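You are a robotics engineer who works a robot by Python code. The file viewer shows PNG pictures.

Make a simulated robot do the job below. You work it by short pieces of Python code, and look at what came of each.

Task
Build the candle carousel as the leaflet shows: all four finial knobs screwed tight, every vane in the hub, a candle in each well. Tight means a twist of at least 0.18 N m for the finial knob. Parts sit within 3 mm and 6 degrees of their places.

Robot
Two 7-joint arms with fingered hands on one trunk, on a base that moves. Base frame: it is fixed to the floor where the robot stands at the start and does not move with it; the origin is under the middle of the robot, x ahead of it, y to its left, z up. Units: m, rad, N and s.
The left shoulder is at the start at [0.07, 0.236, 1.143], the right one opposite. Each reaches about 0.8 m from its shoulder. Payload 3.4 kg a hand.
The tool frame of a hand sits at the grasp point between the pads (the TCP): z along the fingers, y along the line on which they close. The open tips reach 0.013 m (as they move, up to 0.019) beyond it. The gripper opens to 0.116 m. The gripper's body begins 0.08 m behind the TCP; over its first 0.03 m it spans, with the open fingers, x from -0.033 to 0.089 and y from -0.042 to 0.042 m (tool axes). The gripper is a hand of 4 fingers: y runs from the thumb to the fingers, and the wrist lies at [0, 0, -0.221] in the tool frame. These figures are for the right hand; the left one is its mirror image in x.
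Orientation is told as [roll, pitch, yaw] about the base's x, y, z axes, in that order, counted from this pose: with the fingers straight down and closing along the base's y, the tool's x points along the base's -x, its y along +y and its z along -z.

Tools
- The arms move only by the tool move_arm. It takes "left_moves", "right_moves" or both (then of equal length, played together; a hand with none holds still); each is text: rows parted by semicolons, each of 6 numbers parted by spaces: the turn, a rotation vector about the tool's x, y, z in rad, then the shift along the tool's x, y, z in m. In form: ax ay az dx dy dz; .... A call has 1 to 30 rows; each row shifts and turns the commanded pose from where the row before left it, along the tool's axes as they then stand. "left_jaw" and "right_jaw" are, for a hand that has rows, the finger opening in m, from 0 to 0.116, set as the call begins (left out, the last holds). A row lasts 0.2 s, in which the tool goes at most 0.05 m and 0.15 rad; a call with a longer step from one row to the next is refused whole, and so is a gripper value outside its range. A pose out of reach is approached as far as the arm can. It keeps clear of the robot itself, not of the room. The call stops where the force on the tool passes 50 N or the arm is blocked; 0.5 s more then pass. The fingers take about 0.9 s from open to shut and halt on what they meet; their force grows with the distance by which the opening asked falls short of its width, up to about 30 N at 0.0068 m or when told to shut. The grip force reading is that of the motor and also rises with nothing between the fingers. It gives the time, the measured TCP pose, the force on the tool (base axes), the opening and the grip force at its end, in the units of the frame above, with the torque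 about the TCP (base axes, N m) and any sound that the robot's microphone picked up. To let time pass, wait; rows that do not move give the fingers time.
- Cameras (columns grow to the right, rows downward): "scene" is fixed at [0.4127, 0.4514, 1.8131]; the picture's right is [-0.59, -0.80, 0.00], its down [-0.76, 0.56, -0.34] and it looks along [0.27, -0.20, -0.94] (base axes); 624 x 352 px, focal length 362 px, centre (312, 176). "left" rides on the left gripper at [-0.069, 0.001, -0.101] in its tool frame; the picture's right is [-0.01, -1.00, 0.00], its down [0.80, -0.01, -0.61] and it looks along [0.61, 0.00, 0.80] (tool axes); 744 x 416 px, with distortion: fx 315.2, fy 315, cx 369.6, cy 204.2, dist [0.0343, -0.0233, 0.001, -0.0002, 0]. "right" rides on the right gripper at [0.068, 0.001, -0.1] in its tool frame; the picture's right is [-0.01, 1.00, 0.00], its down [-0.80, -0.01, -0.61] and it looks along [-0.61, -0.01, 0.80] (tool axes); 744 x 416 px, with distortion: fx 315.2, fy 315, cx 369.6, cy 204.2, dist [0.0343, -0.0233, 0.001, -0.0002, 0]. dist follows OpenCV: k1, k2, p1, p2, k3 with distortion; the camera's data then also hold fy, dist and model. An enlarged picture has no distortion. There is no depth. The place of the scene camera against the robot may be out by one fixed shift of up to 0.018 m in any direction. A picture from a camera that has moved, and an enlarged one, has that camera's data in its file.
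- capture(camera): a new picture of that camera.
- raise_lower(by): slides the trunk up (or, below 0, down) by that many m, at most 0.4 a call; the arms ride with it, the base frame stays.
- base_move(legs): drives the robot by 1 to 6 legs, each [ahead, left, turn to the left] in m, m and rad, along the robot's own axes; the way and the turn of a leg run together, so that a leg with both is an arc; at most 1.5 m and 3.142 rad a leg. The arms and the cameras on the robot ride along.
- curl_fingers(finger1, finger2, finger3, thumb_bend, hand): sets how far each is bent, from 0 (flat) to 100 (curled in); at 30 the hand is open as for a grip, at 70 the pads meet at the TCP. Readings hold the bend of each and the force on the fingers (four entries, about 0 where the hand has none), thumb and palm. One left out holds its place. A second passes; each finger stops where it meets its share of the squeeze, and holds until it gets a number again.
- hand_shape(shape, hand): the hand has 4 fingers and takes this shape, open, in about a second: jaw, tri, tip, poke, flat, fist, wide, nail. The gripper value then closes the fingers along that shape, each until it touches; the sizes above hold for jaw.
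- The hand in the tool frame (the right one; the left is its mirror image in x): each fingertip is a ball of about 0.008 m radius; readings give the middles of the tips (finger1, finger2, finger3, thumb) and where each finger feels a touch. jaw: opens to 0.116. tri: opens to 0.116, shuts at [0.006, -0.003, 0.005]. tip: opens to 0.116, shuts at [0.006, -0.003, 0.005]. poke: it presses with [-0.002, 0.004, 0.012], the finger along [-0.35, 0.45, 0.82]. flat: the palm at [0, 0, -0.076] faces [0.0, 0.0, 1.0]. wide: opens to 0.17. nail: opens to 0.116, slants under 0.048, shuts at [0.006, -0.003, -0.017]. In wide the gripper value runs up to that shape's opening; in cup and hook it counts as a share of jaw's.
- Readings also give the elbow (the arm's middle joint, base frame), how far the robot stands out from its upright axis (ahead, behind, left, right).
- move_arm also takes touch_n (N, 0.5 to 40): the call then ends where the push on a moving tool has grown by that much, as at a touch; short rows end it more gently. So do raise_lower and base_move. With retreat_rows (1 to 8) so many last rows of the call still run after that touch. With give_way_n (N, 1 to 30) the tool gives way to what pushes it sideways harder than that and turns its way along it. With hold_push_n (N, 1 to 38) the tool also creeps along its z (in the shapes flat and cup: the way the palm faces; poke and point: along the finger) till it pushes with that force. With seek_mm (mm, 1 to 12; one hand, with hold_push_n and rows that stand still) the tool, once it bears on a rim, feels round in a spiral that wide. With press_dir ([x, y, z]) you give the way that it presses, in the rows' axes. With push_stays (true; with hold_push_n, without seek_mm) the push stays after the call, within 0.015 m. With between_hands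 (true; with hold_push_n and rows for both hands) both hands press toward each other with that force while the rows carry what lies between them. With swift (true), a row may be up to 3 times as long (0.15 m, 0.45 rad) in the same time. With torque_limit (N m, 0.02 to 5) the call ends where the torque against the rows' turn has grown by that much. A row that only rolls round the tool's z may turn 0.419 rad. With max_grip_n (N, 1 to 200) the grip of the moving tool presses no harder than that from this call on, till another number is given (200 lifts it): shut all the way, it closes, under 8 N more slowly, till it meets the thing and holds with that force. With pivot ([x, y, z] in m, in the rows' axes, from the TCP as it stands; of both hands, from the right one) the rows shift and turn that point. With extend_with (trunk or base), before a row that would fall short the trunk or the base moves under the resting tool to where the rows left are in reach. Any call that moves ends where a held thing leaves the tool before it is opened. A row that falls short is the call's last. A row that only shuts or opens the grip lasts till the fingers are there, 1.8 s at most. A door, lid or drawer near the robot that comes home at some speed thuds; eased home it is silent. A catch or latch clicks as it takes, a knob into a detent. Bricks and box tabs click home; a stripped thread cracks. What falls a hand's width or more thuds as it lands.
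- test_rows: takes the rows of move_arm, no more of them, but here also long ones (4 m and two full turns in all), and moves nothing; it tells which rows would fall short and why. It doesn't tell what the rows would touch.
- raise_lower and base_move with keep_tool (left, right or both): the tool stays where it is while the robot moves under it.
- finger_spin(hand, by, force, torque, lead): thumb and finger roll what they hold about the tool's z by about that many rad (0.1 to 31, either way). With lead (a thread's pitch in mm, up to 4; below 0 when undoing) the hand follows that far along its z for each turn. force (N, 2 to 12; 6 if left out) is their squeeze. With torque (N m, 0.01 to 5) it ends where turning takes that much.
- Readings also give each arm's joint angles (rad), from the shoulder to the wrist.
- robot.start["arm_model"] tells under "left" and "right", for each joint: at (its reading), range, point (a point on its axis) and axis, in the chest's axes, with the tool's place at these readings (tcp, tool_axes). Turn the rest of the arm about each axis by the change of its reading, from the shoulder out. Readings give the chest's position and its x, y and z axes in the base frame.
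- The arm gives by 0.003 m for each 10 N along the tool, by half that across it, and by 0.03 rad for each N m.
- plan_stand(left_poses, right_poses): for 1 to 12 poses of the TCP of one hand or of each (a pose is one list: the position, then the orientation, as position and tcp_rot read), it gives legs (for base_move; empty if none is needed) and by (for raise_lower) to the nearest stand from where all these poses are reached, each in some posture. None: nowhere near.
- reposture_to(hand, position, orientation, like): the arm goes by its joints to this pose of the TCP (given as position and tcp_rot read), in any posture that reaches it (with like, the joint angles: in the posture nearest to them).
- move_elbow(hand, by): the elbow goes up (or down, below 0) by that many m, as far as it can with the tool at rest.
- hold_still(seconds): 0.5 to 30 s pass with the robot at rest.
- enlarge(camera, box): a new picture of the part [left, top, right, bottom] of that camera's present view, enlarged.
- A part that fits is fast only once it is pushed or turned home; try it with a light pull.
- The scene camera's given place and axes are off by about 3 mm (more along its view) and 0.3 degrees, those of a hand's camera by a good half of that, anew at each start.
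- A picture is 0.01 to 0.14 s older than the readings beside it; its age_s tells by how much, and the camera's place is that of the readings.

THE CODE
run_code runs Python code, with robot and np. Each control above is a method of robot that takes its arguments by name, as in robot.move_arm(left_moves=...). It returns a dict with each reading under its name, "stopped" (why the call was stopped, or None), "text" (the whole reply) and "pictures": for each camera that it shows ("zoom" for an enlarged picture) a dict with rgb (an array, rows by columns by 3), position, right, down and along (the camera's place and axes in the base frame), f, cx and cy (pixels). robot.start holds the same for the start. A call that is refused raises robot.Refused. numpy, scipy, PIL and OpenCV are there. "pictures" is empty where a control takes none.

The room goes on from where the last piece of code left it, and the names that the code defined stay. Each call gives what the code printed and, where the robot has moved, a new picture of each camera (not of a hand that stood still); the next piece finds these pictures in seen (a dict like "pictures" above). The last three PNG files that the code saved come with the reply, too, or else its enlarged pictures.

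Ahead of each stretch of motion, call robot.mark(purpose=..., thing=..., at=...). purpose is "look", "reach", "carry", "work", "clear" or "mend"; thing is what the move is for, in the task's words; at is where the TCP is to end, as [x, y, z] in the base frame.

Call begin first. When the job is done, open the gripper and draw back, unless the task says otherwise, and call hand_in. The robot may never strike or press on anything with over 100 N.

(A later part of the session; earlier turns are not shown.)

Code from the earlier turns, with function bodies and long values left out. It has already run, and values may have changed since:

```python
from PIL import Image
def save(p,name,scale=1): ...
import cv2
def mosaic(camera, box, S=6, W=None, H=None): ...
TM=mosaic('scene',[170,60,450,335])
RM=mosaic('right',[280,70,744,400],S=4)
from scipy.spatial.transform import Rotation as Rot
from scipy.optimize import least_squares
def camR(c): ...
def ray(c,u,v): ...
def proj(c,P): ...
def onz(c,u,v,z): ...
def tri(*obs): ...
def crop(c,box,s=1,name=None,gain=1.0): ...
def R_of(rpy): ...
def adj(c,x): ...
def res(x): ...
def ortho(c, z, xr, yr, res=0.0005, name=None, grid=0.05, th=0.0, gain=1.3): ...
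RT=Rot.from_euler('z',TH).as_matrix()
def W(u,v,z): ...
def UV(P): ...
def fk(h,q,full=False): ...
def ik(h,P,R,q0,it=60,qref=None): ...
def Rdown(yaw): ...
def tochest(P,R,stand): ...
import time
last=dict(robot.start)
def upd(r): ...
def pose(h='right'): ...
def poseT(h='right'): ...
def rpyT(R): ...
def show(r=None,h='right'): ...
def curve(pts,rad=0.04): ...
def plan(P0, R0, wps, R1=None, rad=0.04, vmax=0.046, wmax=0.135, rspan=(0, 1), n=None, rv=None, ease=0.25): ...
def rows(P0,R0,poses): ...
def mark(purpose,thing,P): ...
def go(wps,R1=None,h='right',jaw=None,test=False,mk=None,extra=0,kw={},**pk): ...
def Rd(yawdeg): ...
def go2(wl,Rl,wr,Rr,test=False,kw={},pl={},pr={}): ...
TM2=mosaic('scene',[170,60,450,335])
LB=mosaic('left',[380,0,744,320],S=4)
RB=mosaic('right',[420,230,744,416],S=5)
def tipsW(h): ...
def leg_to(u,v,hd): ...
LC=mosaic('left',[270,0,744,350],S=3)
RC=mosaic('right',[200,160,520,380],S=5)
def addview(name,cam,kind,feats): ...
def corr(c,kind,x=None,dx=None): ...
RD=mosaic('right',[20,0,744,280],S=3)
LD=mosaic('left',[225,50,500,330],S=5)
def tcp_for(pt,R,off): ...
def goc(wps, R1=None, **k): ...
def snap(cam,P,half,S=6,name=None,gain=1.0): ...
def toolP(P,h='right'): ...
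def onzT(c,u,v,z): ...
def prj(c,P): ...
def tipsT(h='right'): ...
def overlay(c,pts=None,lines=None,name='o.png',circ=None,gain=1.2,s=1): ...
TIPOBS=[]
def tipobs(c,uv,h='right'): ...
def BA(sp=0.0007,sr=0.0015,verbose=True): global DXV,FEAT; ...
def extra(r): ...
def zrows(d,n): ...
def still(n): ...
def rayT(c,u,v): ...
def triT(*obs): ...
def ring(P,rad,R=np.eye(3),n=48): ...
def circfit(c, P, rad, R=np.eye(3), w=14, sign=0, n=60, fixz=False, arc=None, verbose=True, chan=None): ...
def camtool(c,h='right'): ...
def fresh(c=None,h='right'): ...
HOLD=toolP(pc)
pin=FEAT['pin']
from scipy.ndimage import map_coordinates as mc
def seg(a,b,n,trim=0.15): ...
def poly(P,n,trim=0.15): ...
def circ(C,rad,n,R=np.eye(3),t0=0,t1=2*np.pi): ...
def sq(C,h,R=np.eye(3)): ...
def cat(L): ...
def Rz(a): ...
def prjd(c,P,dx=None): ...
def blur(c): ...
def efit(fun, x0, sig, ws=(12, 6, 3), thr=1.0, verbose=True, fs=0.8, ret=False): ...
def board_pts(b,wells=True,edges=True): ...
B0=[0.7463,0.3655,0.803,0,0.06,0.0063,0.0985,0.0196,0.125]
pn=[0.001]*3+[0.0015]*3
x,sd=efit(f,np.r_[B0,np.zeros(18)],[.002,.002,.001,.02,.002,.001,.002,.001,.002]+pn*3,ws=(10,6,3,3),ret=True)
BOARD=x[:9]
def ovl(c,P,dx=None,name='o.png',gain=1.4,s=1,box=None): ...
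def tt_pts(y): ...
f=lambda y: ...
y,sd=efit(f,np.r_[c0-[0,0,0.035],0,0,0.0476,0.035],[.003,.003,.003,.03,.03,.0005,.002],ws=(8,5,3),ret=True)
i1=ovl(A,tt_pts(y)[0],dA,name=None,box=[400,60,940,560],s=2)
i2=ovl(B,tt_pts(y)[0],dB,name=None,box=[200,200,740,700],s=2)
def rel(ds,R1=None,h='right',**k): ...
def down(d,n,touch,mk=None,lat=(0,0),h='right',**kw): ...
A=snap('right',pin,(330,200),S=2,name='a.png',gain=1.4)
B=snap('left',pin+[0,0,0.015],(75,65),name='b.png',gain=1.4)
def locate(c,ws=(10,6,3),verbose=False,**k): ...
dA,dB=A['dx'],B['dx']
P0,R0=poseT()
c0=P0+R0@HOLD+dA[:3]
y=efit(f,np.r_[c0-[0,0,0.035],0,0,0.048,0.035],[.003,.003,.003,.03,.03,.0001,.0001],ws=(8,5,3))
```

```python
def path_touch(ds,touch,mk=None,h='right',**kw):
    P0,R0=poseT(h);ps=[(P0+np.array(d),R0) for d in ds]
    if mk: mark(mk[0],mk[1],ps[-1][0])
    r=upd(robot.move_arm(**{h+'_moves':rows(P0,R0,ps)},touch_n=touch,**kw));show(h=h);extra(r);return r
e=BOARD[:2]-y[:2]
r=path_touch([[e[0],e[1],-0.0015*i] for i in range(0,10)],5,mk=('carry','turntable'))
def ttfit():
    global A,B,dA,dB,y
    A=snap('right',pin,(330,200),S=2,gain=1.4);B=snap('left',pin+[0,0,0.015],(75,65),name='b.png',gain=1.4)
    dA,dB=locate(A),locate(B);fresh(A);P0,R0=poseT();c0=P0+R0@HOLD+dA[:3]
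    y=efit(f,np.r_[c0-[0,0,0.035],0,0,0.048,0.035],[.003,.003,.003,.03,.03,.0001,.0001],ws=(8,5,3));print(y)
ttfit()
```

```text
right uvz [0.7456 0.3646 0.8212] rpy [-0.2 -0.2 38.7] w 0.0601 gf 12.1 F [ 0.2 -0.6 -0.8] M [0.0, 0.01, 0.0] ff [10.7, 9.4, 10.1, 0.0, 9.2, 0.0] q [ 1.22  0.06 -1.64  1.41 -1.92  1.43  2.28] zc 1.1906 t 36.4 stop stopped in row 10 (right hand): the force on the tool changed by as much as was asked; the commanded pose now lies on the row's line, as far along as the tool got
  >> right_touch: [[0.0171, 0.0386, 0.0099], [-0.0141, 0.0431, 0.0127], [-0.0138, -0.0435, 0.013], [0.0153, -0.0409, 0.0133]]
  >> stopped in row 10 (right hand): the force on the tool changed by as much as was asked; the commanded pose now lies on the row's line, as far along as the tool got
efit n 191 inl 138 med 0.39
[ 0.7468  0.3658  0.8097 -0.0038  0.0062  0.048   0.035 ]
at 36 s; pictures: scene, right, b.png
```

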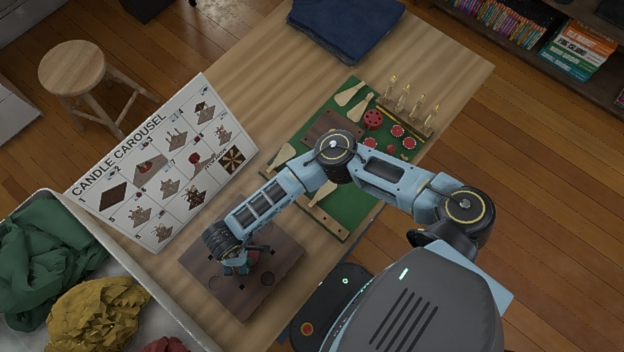

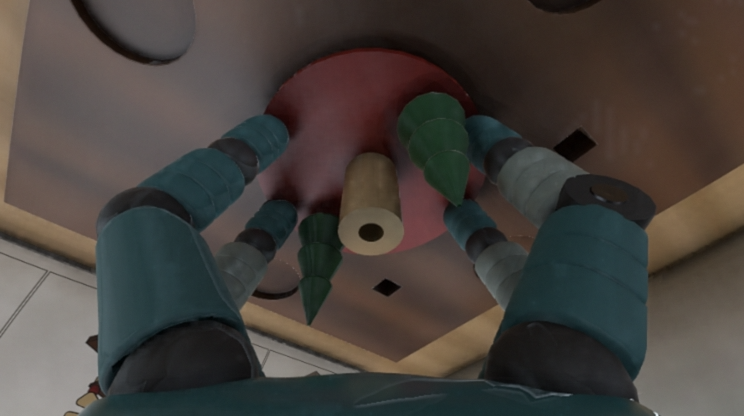

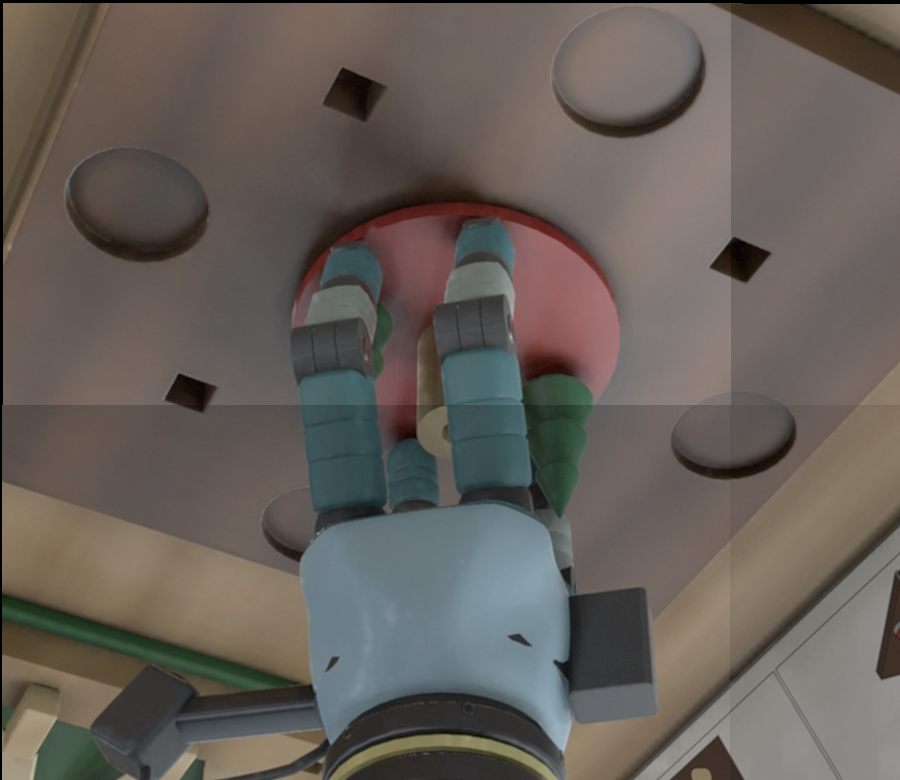

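```python
RM['kind']='right';LB['kind']='left';RB['kind']='right';RC['kind']='right';LC['kind']='left'
def dxv(n): return np.r_[UV(DXV[n][:3]),UV(DXV[n][3:])]
def box_edges(C,h,z0,z1,R,eye,n=5,hv=None):
    # visible edges of an upright box (local z from z0 to z1 about C)
    hv=h if hv is None else hv
    e=R.T@(eye-C);L=[];K=np.array([[h,hv],[-h,hv],[-h,-hv],[h,-hv]]);N=np.array([[0,1],[-1,0],[0,-1],[1,0]])
    vis=[(e[:2]-K[i])@N[i]>0 for i in range(4)];top=e[2]>z1;bot=e[2]<z0
    for i in range(4):
        a,b=K[i],K[(i+1)%4]
        if top or vis[i]:L.append(seg([*a,z1],[*b,z1],n))
        if bot or vis[i]:L.append(seg([*a,z0],[*b,z0],n))
        if vis[i] or vis[i-1]:L.append(seg([*a,z0],[*a,z1],n))
    P,T=cat(L);return C+P@R.T,T@R.T
def cyl_sil(C,rad,z0,z1,R,eye,n=5):
    e=R.T@(eye-C);d=np.linalg.norm(e[:2]);a=np.arctan2(e[1],e[0]);b=np.arccos(rad/d)
    L=[seg([rad*np.cos(a+s*b),rad*np.sin(a+s*b),z0],[rad*np.cos(a+s*b),rad*np.sin(a+s*b),z1],n,0.05) for s in(1,-1)]
    P,T=cat(L);return C+P@R.T,T@R.T
def eyeT(c): return UV(corr(c,c['kind'])['position'])
def col_pts(C,R,g,eye,peg=False):
    h,hb,H,ht=g  # origin: bottom of the foot block
    L=[box_edges(C,h,0,hb,R,eye),box_edges(C,h,H-ht,H,R,eye),cyl_sil(C,0.003,H+0.002,H+0.017,R,eye)]
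    if peg: L.append(box_edges(C,0.006,-PEG,-0.001,R,eye,4))
    return cat(L)
def f(x):
    o=[]
    for c,dx in((TM2,None),(RM,dxv('RM')),(LB,dxv('LB'))):
        o.append((c,dx,*cat([col_pts(np.array([x[0]+0.05*i,x[1],x[2]]),np.eye(3),x[3:],eyeT(c)) for i in range(4)])))
    return o
x,sd=efit(f,[0.5815,-0.2773,0.804,0.009,0.02,0.12,0.02],[.002,.002,.005,.002,.005,.005,.005],ws=(12,8,5,3),ret=True);print(x,sd)
o=f(x)
i1=ovl(RM,o[1][2],o[1][1],None,box=[0,400,400,1120],s=1.5);i2=ovl(TM2,o[0][2],None,None,box=[1220,60,1680,480],s=2);i3=ovl(LB,o[2][2],o[2][1],None,box=[60,940,440,1260],s=2)
def montage(ims,name='o.png'):
    H=max(i.shape[0] for i in ims);Image.fromarray(np.hstack([np.pad(i,((0,H-i.shape[0]),(0,4),(0,0))) for i in ims])).save(name);robot.capture(camera='scene') if False else None
montage([i1,i2,i3],'m.png')
```

```text
efit n 1152 inl 718 med 0.73
[ 0.5811 -0.2772  0.806   0.0088  0.0253  0.1189  0.022 ] [0.0001 0.0001 0.0002 0.     0.0002 0.0002 0.0001]
at 36 s; pictures: none, as the robot has not moved
```

View /workdir/runs/start0/m.png

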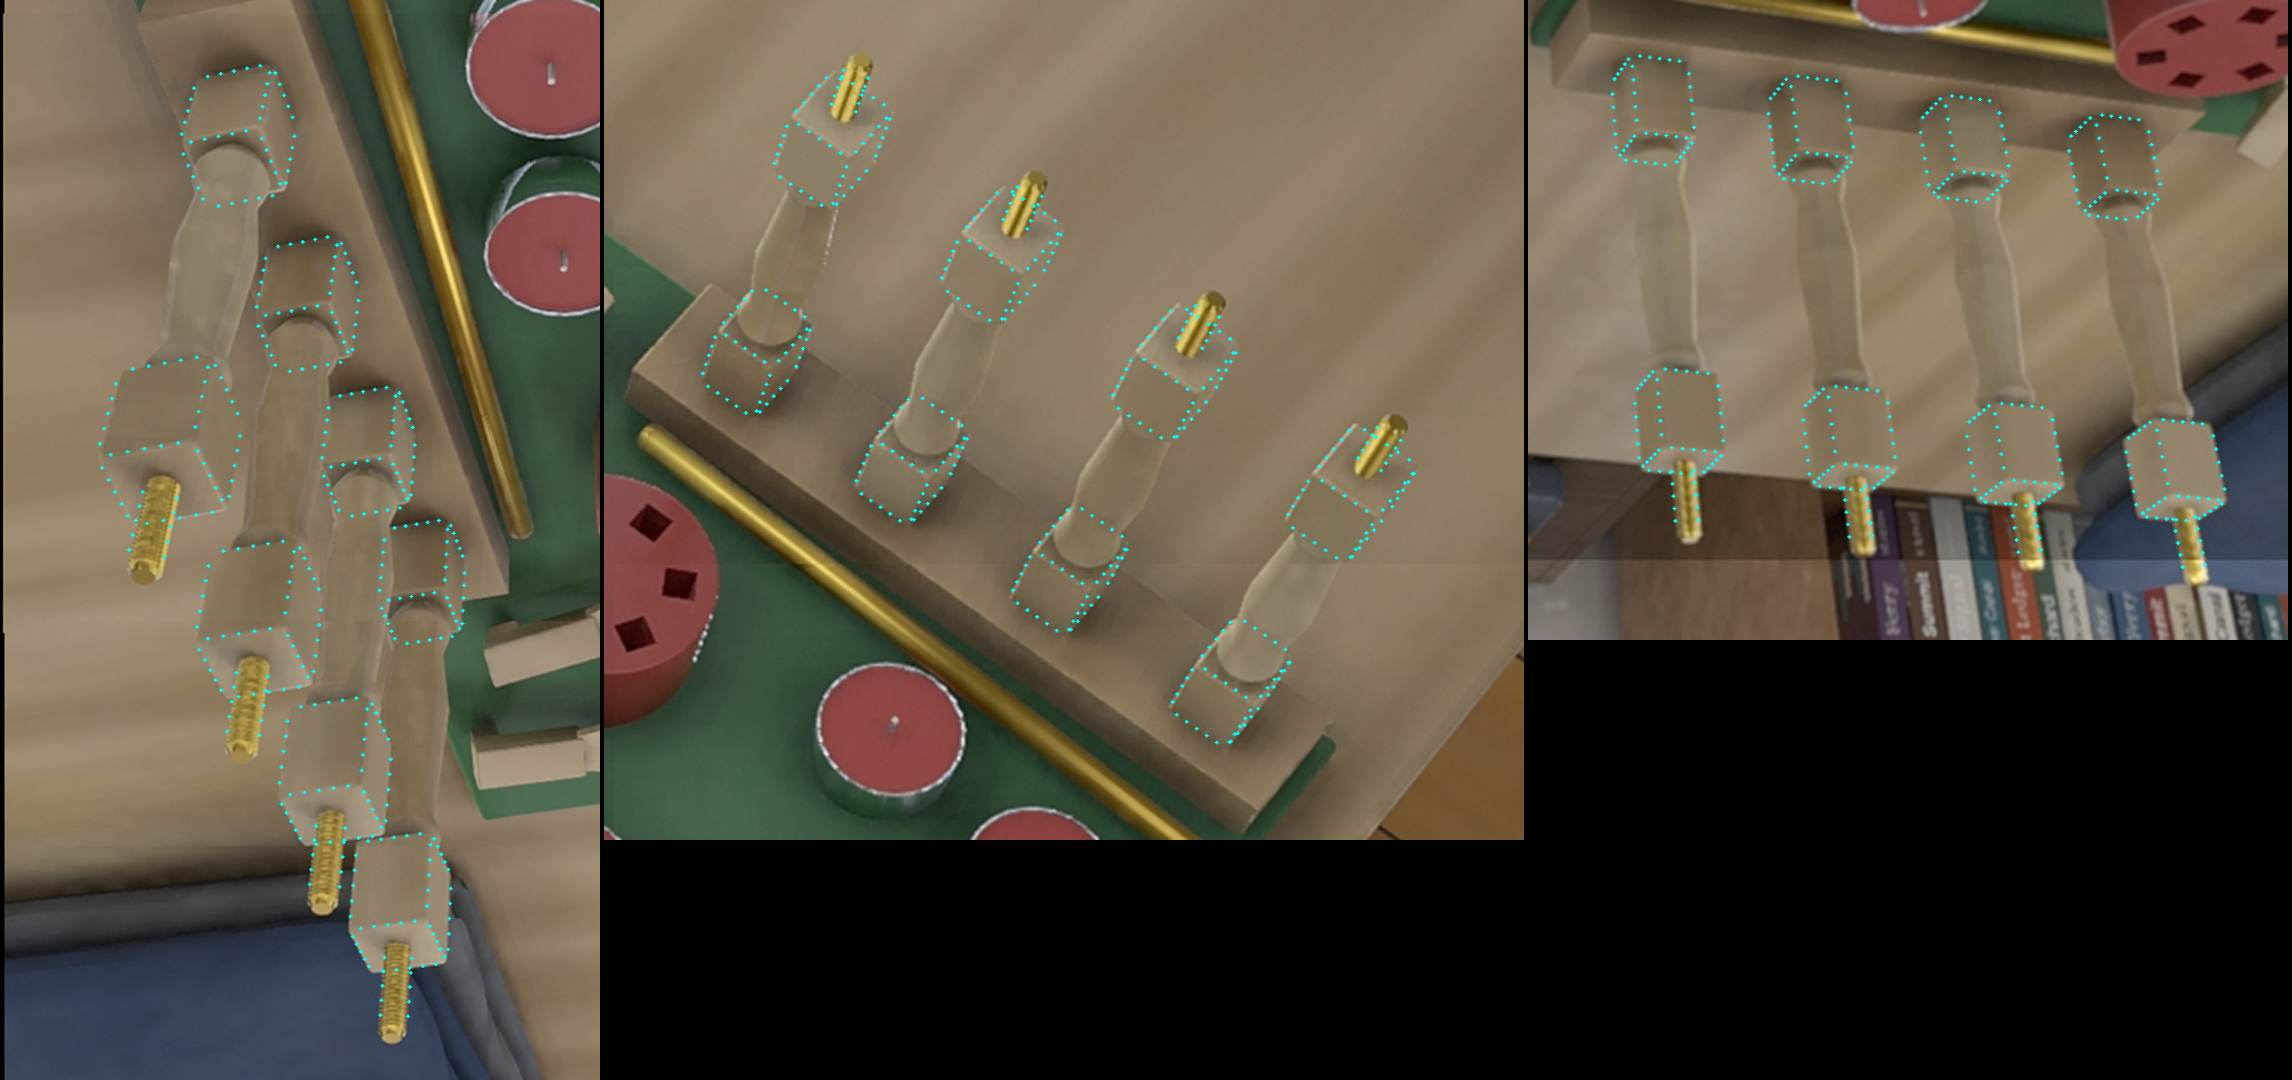

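```python
COLG=np.array([0.009,0.025,0.12,0.022]);PEG=0.014
COLS=[np.array([0.5811+0.05*i,-0.2772,0.805]) for i in range(4)]
def release(jaw,ds,thing,wait=2,R1=None,h='right',**pk):
    P0,R0=poseT(h);ps=[(P0,R0)]*wait+plan(P0,R0,[P0+np.array(d) for d in ds],R1,**pk)
    mark('clear',thing,ps[-1][0])
    r=upd(robot.move_arm(**{h+'_moves':rows(P0,R0,ps),h+'_jaw':jaw}));show(h=h);extra(r);return r
r=release(0.09,[[0,0,0.07]],'turntable',wait=3,vmax=0.03)
Rg=Rd(180);PIN1=np.array([0.019,0,0.004])
G=tcp_for(COLS[0]+[0,0,0.109],Rg,PIN1)
r=goc([[0.72,0.25,0.96],[G[0]+0.02,G[1]+0.03,0.99],G+[0,0,0.045]],Rg,jaw=0.042,rspan=(0,0.9),rad=[0.1,0.03],mk=('reach','column'))
A=snap('right',COLS[0]+[0,0,0.09],(110,130),S=4,name='a.png',gain=1.3)
B=snap('left',pin+[0,0,0.015],(75,65),name='b.png',gain=1.4)
```

```text
right uvz [0.7455 0.3643 0.8901] rpy [-0.2 -0.2 38.7] w 0.0923 gf 0.1 F [-1.  -0.4  0.5] M [0.01, 0.02, 0.0] ff [0.0, 0.0, 0.1, 0.0, 0.0, 0.0] q [ 1.32  0.09 -1.54  1.52 -1.83  1.56  2.32] zc 1.1906 t 39.0 stop None
right uvz [ 0.5614 -0.2774  0.9631] rpy [ -0.1   0.3 179.8] w 0.0425 gf 0.0 F [0.  0.1 0.3] M [-0.01, -0.02, 0.0] ff [0.0, 0.0, 0.1, 0.0, 0.1, 0.1] q [ 1.43  2.17 -1.52  1.94 -1.52  1.48 -1.8 ] zc 1.193 t 45.7 stop None
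at 46 s; pictures: scene, right, a.png, b.png
```

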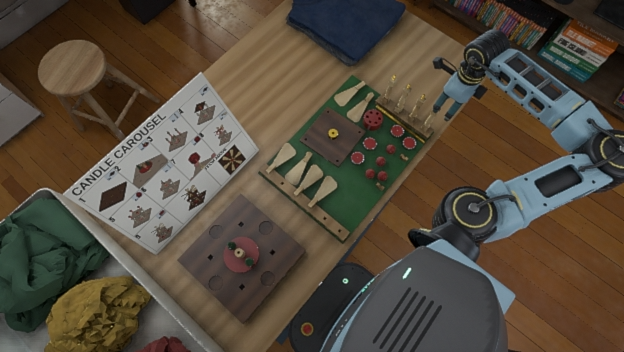

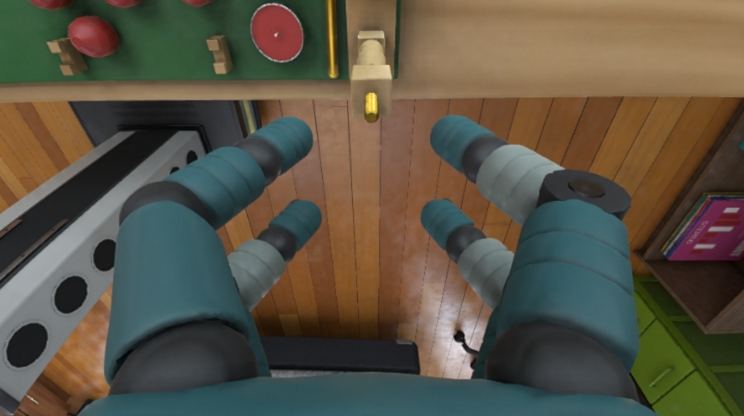

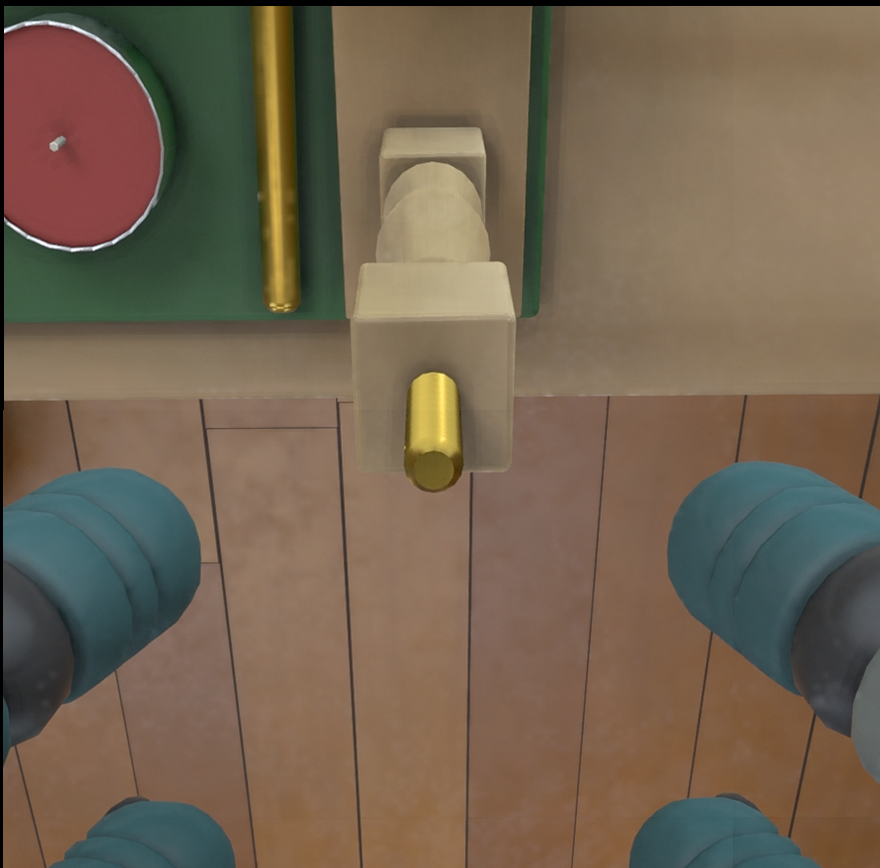

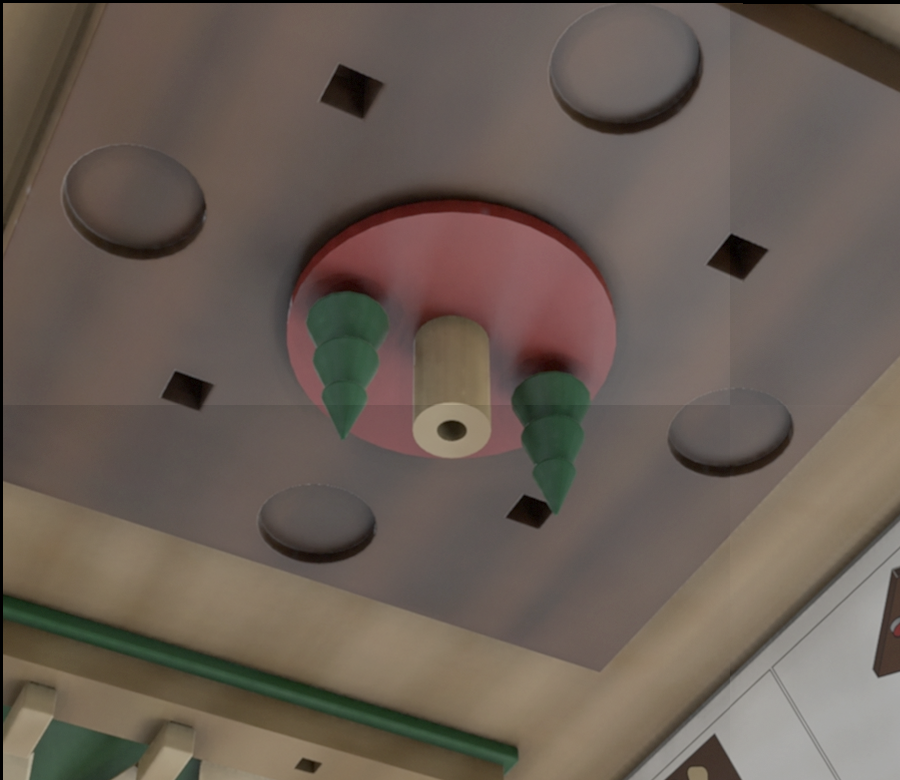

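```python
SPV=[A]
def colfit(views,C0,R0=np.eye(3),sp=(.003,.003,.002),sr=(.01,.01,.02),peg=False,ws=(16,8,4,3),name=None,s=1):
    def f(x):
        R=Rot.from_rotvec(x[3:]).as_matrix()@R0;top=C0+R0@[0,0,0.109]+x[:3];C=top-R@[0,0,0.109]
        return [(c,c.get('dx'),*col_pts(C,R,COLG,eyeT(c),peg and c['kind']=='left')) for c in views]
    x,sd=efit(f,np.zeros(6),list(sp)+list(sr),ws=ws,ret=True)
    R=Rot.from_rotvec(x[3:]).as_matrix()@R0;top=C0+R0@[0,0,0.109]+x[:3]
    if name: montage([ovl(c,P,dx,None,s=s) for c,dx,P,T in f(x)],name)
    print('col grip pt',top,'rot deg',np.degrees(Rot.from_matrix(R).as_rotvec()).round(2),'sd',sd)
    return top,R
fresh(A);top,Rc_=colfit([A],COLS[0],name='m.png');print(toolP(top))
P0,R0=poseT();G=tcp_for([top[0],top[1],0.914],Rg,PIN1)
r=goc([G],Rg,vmax=0.02,mk=('reach','column'))
def grip(n,rowsn=2,h='right',**kw):
    r=upd(robot.move_arm(**{h+'_moves':still(rowsn),h+'_jaw':0.0},max_grip_n=n,**kw))
    for i in range(4):
        if last[h+'_grasp_force']>0.7*min(n,28): break
        r=upd(robot.hold_still(seconds=0.5))
    show(h=h);extra(r);print(last[h+'_fingertips']);return r
r=grip(20)
A=snap('right',COLS[0]+[0,0,0.09],(110,130),S=4,name='a.png',gain=1.3)
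```

```text
efit n 46 inl 23 med 0.99
col grip pt [ 0.581  -0.2763  0.9142] rot deg [0.02 0.44 0.11] sd [0.0003 0.0001 0.0009 0.0014 0.002  0.0117]
[0.0191 0.0013 0.0497]
right uvz [ 0.5611 -0.278   0.9177] rpy [   0.1   -0.2 -179.9] w 0.0425 gf 0.1 F [0.2 0.1 0.6] M [0.0, 0.0, 0.04] ff [0.0, 0.0, 0.0, 0.1, 0.0, 0.0] q [ 1.39  2.14 -1.64  1.92 -1.56  1.33 -1.8 ] zc 1.193 t 47.1 stop None
right uvz [ 0.5611 -0.2779  0.9175] rpy [   0.1   -0.2 -179.9] w 0.0095 gf 19.5 F [ 0.   0.1 -0.1] M [0.0, 0.01, 0.02] ff [14.3, 0.0, 0.0, 0.0, 14.2, 0.0] q [ 1.39  2.14 -1.64  1.92 -1.56  1.33 -1.8 ] zc 1.193 t 50.1 stop None
  >> right_mean force: [0.08, 0.26, 0.05]
  >> right_touch: [[0.0193, 0.0093, 0.0046], -, -, [0.0193, -0.0089, 0.0039]]
[[0.019, 0.0138, 0.0038], [-0.0191, 0.0032, 0.0044], [-0.0192, -0.0067, 0.0041], [0.0191, -0.0141, 0.0038]]
at 50 s; pictures: scene, right, m.png, a.png
```

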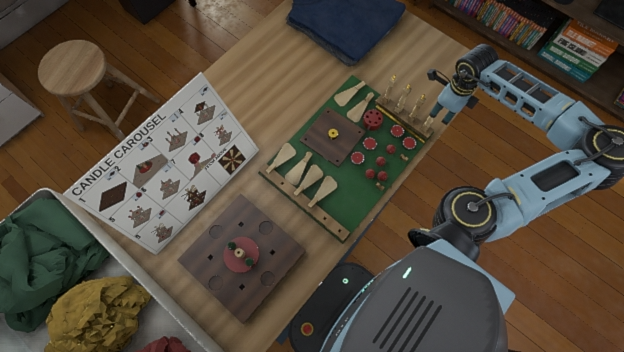

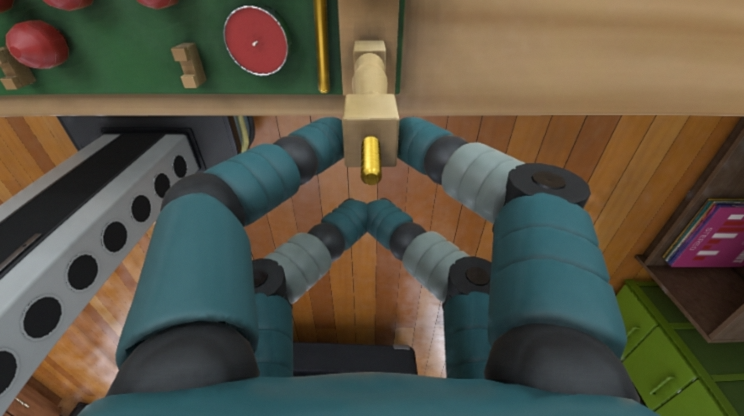

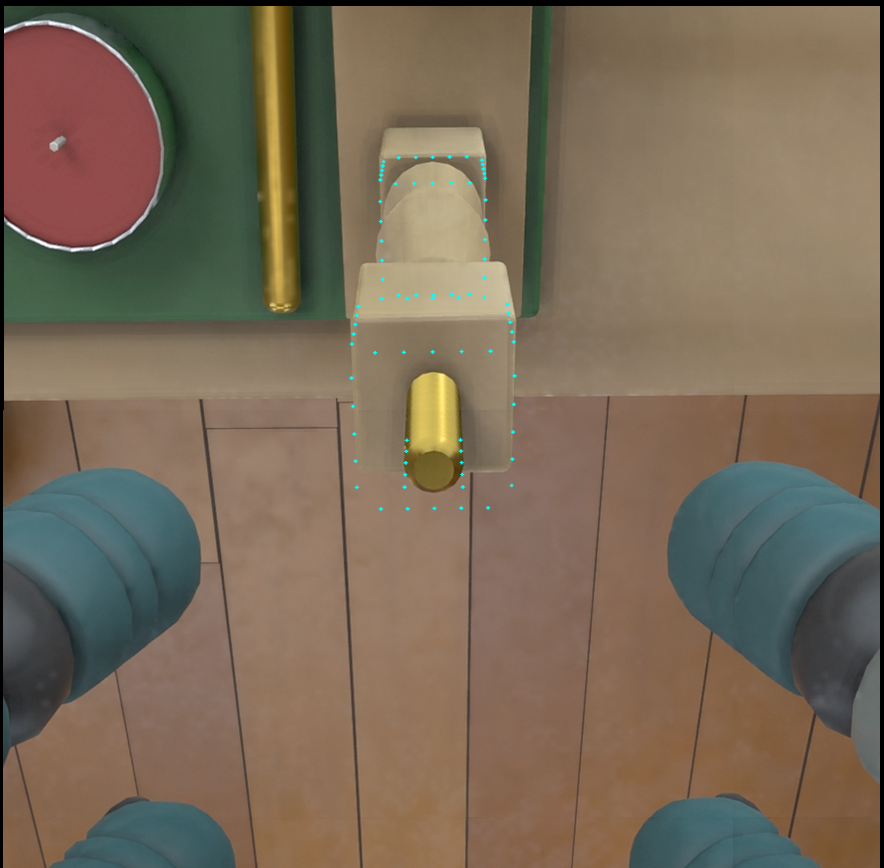

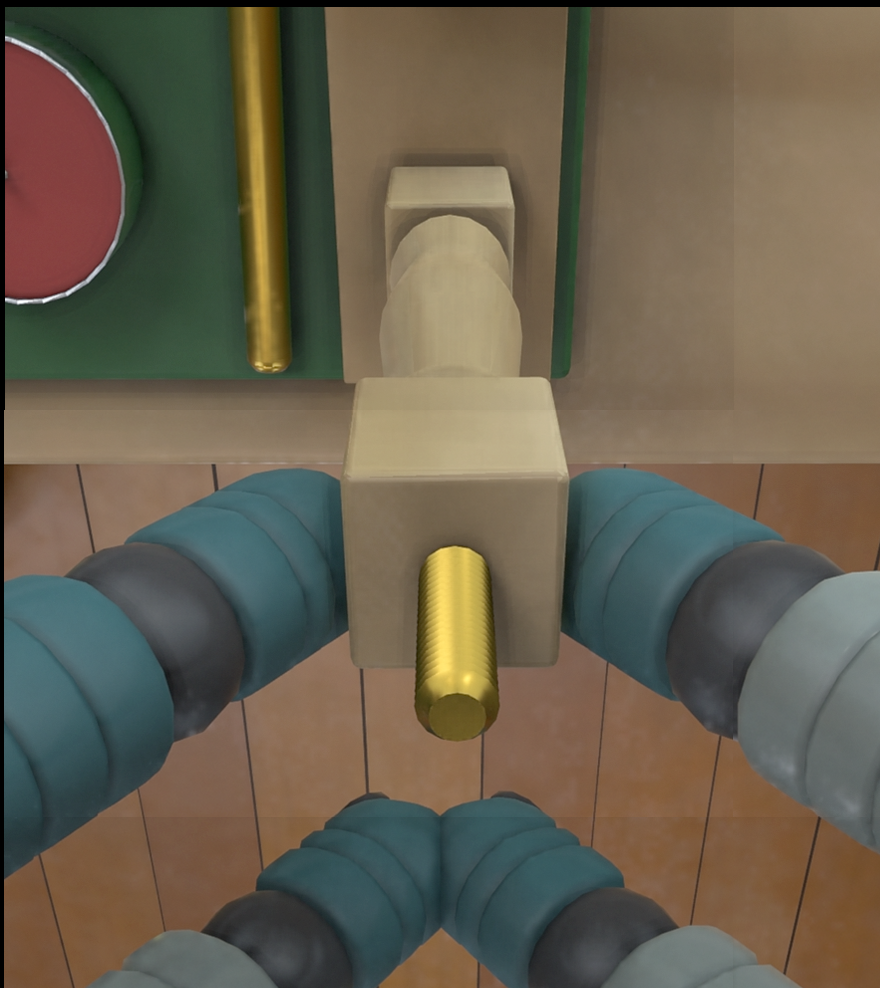

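```python
tipobs(SPV[0],[(0,0)]*4);TIPOBS.pop()
addview('K0',SPV[0],'right',dict(stud4=(434,470),c2w=(55,146)))
addview('K1',A,'right',dict(stud4=(457,717)))
addview('RD',RD,'right',dict(c2w=(116,10)));addview('RM',RM,'right',dict(c2w=(368,455)));addview('TM',TM,'scene',dict(c2w=(1439,494)))
addview('K0',SPV[0],'right',dict(matN=(541,317)));addview('K1',A,'right',dict(matN=(572,376)));addview('RM',RM,'right',dict(matN=(86,382)));addview('TM',TM,'scene',dict(matN=(1584,426)))
BA()
def score(c,dx,P,T):
    g=blur(c)
    if '_gx' not in c:
        gg=cv2.GaussianBlur(g,(0,0),1.5);c['_gx']=cv2.Sobel(gg,cv2.CV_32F,1,0)/8;c['_gy']=cv2.Sobel(gg,cv2.CV_32F,0,1)/8
    uv=prjd(c,P,dx);t=prjd(c,P+T*1e-4,dx)-uv;t/=np.linalg.norm(t,axis=1)[:,None]
    i=np.round(uv).astype(int);ok=(i[:,0]>8)&(i[:,1]>8)&(i[:,0]<g.shape[1])&(i[:,1]<g.shape[0]);i=i[ok];t=t[ok]
    m=np.linalg.norm(c['_gx'][i[:,1],i[:,0]]*t[:,1:2]-c['_gy'][i[:,1],i[:,0]]*t[:,0:1],axis=1)
    return np.sqrt(m).sum()/len(P)
def coarse(fun,x0,rng_,n=1500,seed=0):
    from scipy.optimize import differential_evolution
    x0=np.array(x0,float);idx=[i for i,a in enumerate(rng_) if a>0]
    def cost(z):
        x=x0.copy();x[idx]+=z;return -sum(score(*o) for o in fun(x))
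    o=differential_evolution(cost,[(-rng_[i],rng_[i]) for i in idx],popsize=10,maxiter=max(5,n//(10*len(idx))),seed=seed,polish=False,tol=1e-4,init='sobol')
    x=x0.copy();x[idx]+=o.x;return x
def colfit(views,C0,R0=np.eye(3),sp=(.003,.003,.002),sr=(.02,.02,.02),peg=False,ws=(5,3,3),name=None,s=1,cr=(.006,.004,0,0.02,0.03,0)):
    def f(x):
        R=Rot.from_rotvec(x[3:]).as_matrix()@R0;top=C0+R0@[0,0,0.109]+x[:3];C=top-R@[0,0,0.109]
        return [(c,c.get('dx'),*col_pts(C,R,COLG,eyeT(c),peg and c['kind']=='left')) for c in views]
    x=coarse(f,np.zeros(6),cr,n=800)
    x,sd=efit(f,x,list(sp)+list(sr),ws=ws,ret=True)
    R=Rot.from_rotvec(x[3:]).as_matrix()@R0;top=C0+R0@[0,0,0.109]+x[:3]
    if name: montage([ovl(c,P,dx,None,s=s) for c,dx,P,T in f(x)],name)
    print('col grip pt',top,'rot deg',np.degrees(Rot.from_matrix(R).as_rotvec()).round(2),'sd',sd)
    return top,R
t0=time.time();fresh(A);top,Rc_=colfit([A],COLS[0]+[0.003,0,0],name='m.png');print(toolP(top),time.time()-t0)
```

```text
cost 49.69760404305012 360 {'scene': array([ 0.0102, -0.0039,  0.0004,  0.0014, -0.0009, -0.0019]), 'left': array([-0.0031, -0.0006, -0.0011,  0.0014,  0.0023, -0.0004]), 'right': array([ 0.0011, -0.0006, -0.001 ,  0.0026, -0.0008, -0.0026])}
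{'TM': {'matN': array([0.7, 4.9])}, 'RM': {'matN': array([-2.5,  1. ])}, 'LB': {'treeN': array([2.9, 0.5])}, 'tips0': {0: array([ 2.1, -2.6,  3.4,  0.6,  0.1, -1. , -1.8, -3.5])}}
LD [-0.0002  0.0011  0.0001 -0.0004 -0.0004  0.0011]
A0 [ 0.0001  0.      0.0003  0.     -0.0002 -0.    ]
K0 [-0.001  -0.0015 -0.      0.0013  0.0005  0.0006]
K1 [-0.0007  0.001   0.0001 -0.0008  0.0007 -0.0001]
stud1 [ 0.7325 -0.2777  0.9447]; stud2 [ 0.6828 -0.2777  0.9445]; stud3 [ 0.6325 -0.2778  0.9444]; stud4 [ 0.5828 -0.2776  0.9447]; ph1 [ 0.7302 -0.1428  0.7966]; ph2 [ 0.8501 -0.1352  0.7965]; bush [ 0.7862 -0.0792  0.8145]; rack6 [0.5834 0.1402 0.8043]; rack5 [0.6375 0.14   0.8042]; matc [ 0.8813 -0.2995  0.7879]; hub [ 0.7221 -0.1982  0.8208]; c1 [ 0.6423 -0.2178  0.8049]; c2 [ 0.5897 -0.2088  0.804 ]; c3 [ 0.6806 -0.1289  0.8043]; c4 [ 0.6806 -0.0669  0.8043]; basec [0.8716 0.2416 0.802 ]; post [0.6145 0.0225 0.8285]; hFR [0.8073 0.3059 0.8018]; hNR [0.687  0.3061 0.8024]; hFL [0.8076 0.4259 0.8018]; hNL [0.6871 0.4267 0.8029]; rack2 [0.7996 0.1396 0.8041]; ph3 [ 0.7224 -0.023   0.7965]; ph4 [ 0.8422 -0.0153  0.7965]; pin [0.7475 0.3656 0.8145]; c2w [ 0.5902 -0.2086  0.8095]; matN [ 0.5539 -0.2993  0.7877]; treeN [0.5815 0.0247 0.8468]; treeF [0.648  0.0203 0.8466]; 
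efit n 66 inl 53 med 0.36
col grip pt [ 0.5828 -0.2785  0.9127] rot deg [ 0.34  0.15 -0.11] sd [0.0001 0.     0.0003 0.0007 0.0014 0.006 ]
[0.0227 0.0008 0.005 ] 4.844433546066284
at 50 s; pictures: m.png
```

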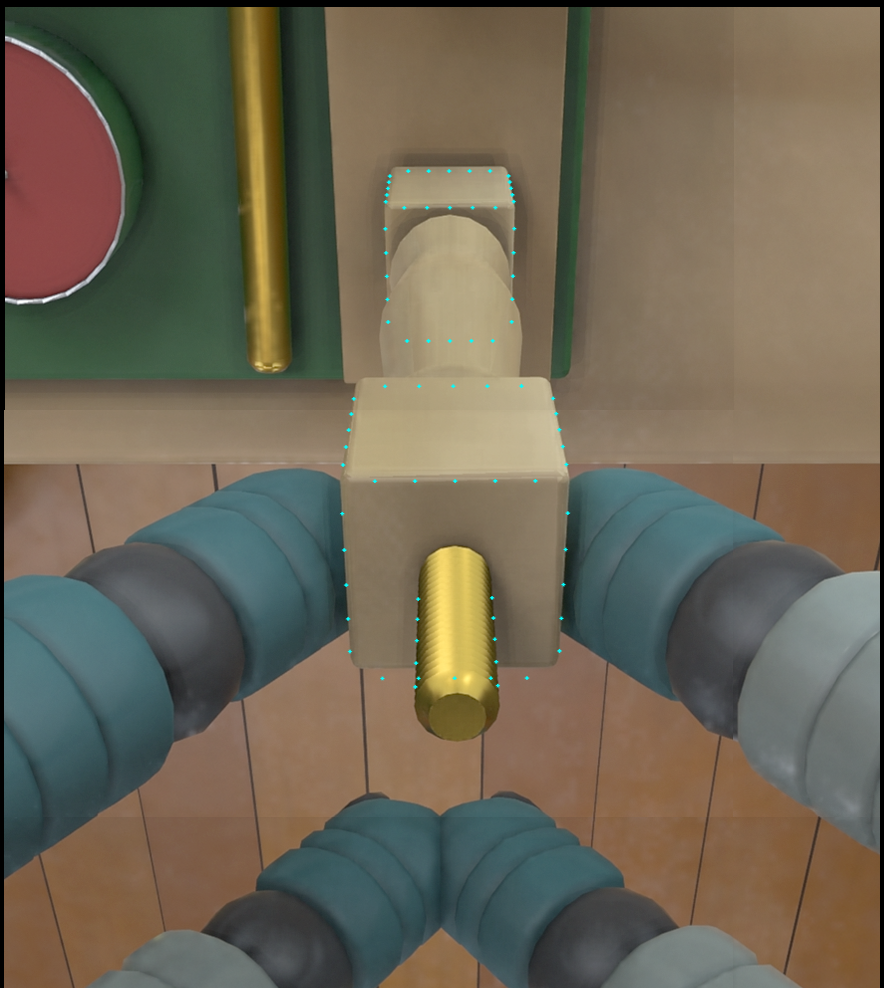

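```python
def rbox(C,lo,hi,R,eye,rho=0.001,n=5,skip=(),crease=True):
    # edges of a box with rounded edges as seen from eye; lo, hi in local axes about C
    e=R.T@(eye-C);lo=np.array(lo,float);hi=np.array(hi,float);L=[]
    for ax in range(3):
        a,b=[k for k in range(3) if k!=ax]
        for sa in(-1,1):
            for sb in(-1,1):
                if (ax,sa,sb) in skip: continue
                p=np.zeros(3);p[a]=(hi[a]-rho) if sa>0 else lo[a]+rho;p[b]=(hi[b]-rho) if sb>0 else lo[b]+rho
                va=(e[a]-p[a])*sa>rho;vb=(e[b]-p[b])*sb>rho
                if not(va or vb): continue
                nrm=np.zeros(3)
                if va and vb:
                    if not crease: continue
                    nrm[a],nrm[b]=sa*.7071,sb*.7071
                else:
                    d=np.array([e[a]-p[a],e[b]-p[b]]);q=np.array([-d[1],d[0]])/np.linalg.norm(d)
                    if q@[sa,sb]<0:q=-q
                    nrm[a],nrm[b]=q
                p=p+rho*nrm;p0=p.copy();p1=p.copy();p0[ax]=lo[ax];p1[ax]=hi[ax];L.append(seg(p0,p1,n))
    P,T=cat(L);return C+P@R.T,T@R.T
def col_pts(C,R,g,eye,peg=False):
    h,hb,H,ht=g
    L=[rbox(C,[-h,-h,0],[h,h,hb],R,eye),rbox(C,[-h,-h,H-ht],[h,h,H],R,eye),cyl_sil(C,0.003,H+0.002,H+0.017,R,eye),circ(C+R@[0,0,H+STUD[0]],STUD[1],12,R)]
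    if peg: L.append(rbox(C,[-.006,-.006,-PEG],[.006,.006,0.0],R,eye,n=4))
    return cat(L)
STUD=[0.02,0.0018]
def f(x):
    o=[]
    for c,dx in((TM2,None),(RM,dxv('RM')),(LB,dxv('LB'))):
        o.append((c,dx,*cat([col_pts(np.array([x[0]+0.05*i,x[1],x[2]]),np.eye(3),x[3:7],eyeT(c)) for i in range(4)])))
    for k,c in enumerate((SPV[0],A)):
        o.append((c,np.r_[x[7+3*k:10+3*k],0,0,0],*cat([col_pts(np.array(x[:3]),np.eye(3),x[3:7],eyeT(c))]*3)))
    return o
x,sd=efit(f,np.r_[0.5828,-0.2776,0.8045,0.009,0.025,0.12,0.024,dxv('K0')[:3],dxv('K1')[:3]],[.002,.002,.002,.002,.003,.003,.003]+[.0015]*6,ws=(10,6,4,3),ret=True);print(x,sd)
o=f(x);montage([ovl(c,P,dx,None,box=[250,100,650,800]) for c,dx,P,T in o[3:]],'m.png');xx=x
```

```text
efit n 1744 inl 996 med 0.81
[ 0.5825 -0.2777  0.805   0.009   0.0262  0.1202  0.024  -0.0017 -0.0014  0.0002 -0.0008  0.0009  0.0009] [0.0001 0.0001 0.0002 0.     0.0002 0.0002 0.0001 0.0001 0.0001 0.0003 0.0001 0.0001 0.0002]
at 50 s; pictures: m.png
```

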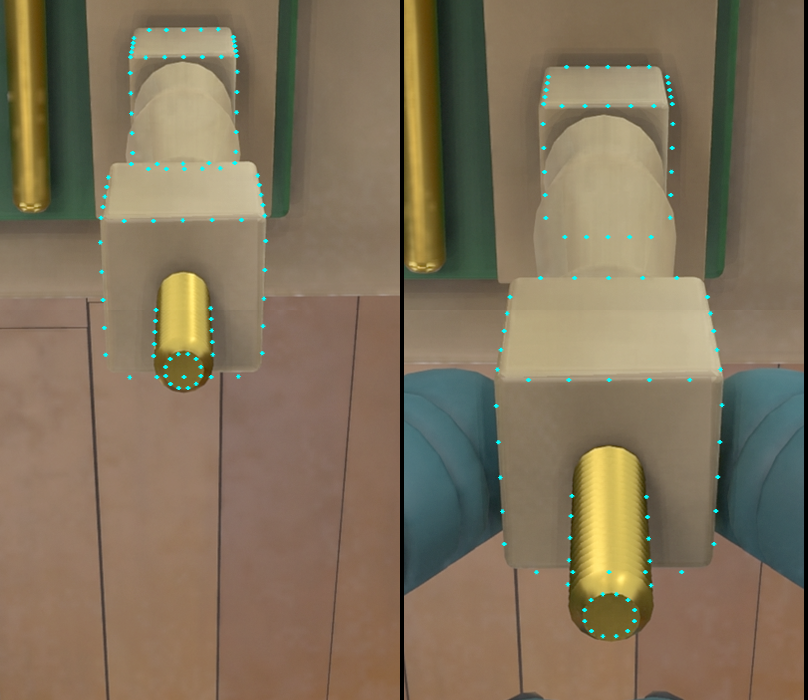

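View /workdir/runs/start0/m.png

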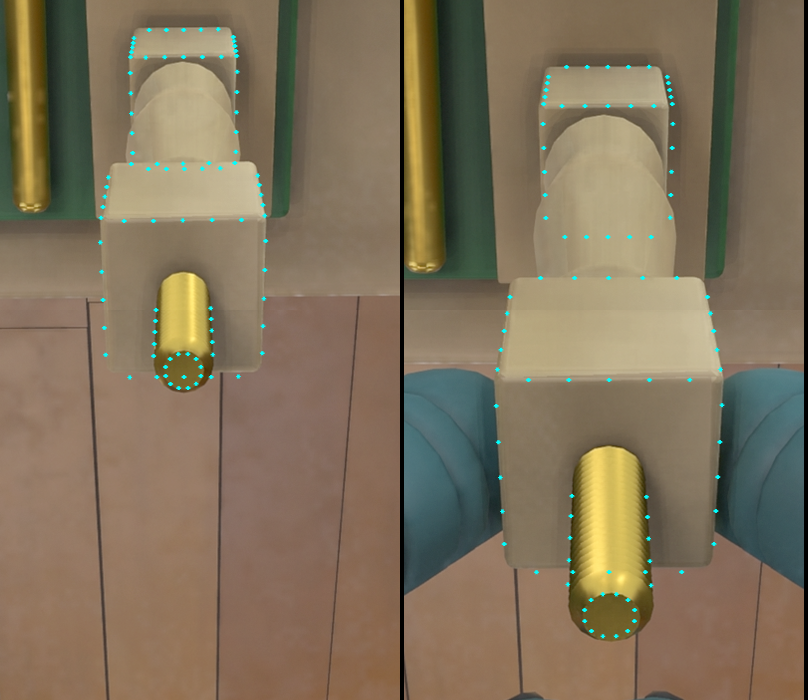

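```python
COLG=np.array([0.009,0.026,0.12,0.024])
COLS=[np.array([0.5828+0.05*i,-0.2777,0.805]) for i in range(4)]
def hole(su,sv): return np.array([*BOARD[:3]])+Rz(BOARD[3])@[su*0.06,sv*0.06,0]
HOLDC=np.array([0.0227,0.0005,0.004])
P0,R0=poseT()
r=rel([[0,0,0.028]],vmax=0.012,mk=('carry','column'))
H=hole(1,1);Rg=Rd(180+np.degrees(BOARD[3]))
G=tcp_for(H+[0,0,0.109+0.028],Rg,HOLDC)
P0,R0=poseT()
r=goc([[P0[0]+0.005,P0[1]+0.06,1.005],[G[0],G[1],1.005],G],Rg,rad=[0.04,0.035],mk=('carry','column'))
def colviews(H):
    global A,B
    A=snap('right',H+[0,0,0.06],(250,150),S=3);B=snap('left',H+[0,0,0.05],(70,75),S=6)
    print(locate(A,verbose=True),locate(B,verbose=True));fresh(A)
colviews(H);save(A,'a.png');save(B,'b.png');
```

```text
right uvz [ 0.5615 -0.2788  0.9452] rpy [   0.1   -0.2 -179.9] w 0.0098 gf 20.1 F [-0.2 -0.1 -0.4] M [-0.02, -0.01, -0.01] ff [18.5, 0.0, 0.0, 0.0, 18.7, 0.0] q [ 1.42  2.16 -1.57  1.94 -1.54  1.42 -1.81] zc 1.193 t 51.6 stop None
  >> right_touch: [[0.0192, 0.0093, 0.0042], -, -, [0.0194, -0.009, 0.004]]
right uvz [0.7842 0.4252 0.9427] rpy [  0.    0.1 179.7] w 0.0098 gf 20.5 F [0.1 0.1 0.5] M [0.04, 0.03, 0.0] ff [18.2, 0.0, 0.1, 0.0, 18.2, 0.0] q [ 1.47 -0.19 -1.53  1.08 -1.69  1.58 -0.3 ] zc 1.1916 t 57.5 stop None
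  >> right_touch: [[0.019, 0.008, 0.0042], -, -, [0.0196, -0.0098, 0.0031]]
efit n 133 inl 112 med 0.3
efit n 141 inl 120 med 0.26
[-0.0011 -0.0002 -0.0004 -0.0014  0.0006 -0.0033] [-0.0017  0.0011  0.0011  0.0007 -0.0014 -0.0011]
at 57 s; pictures: scene, right, a.png, b.png
```

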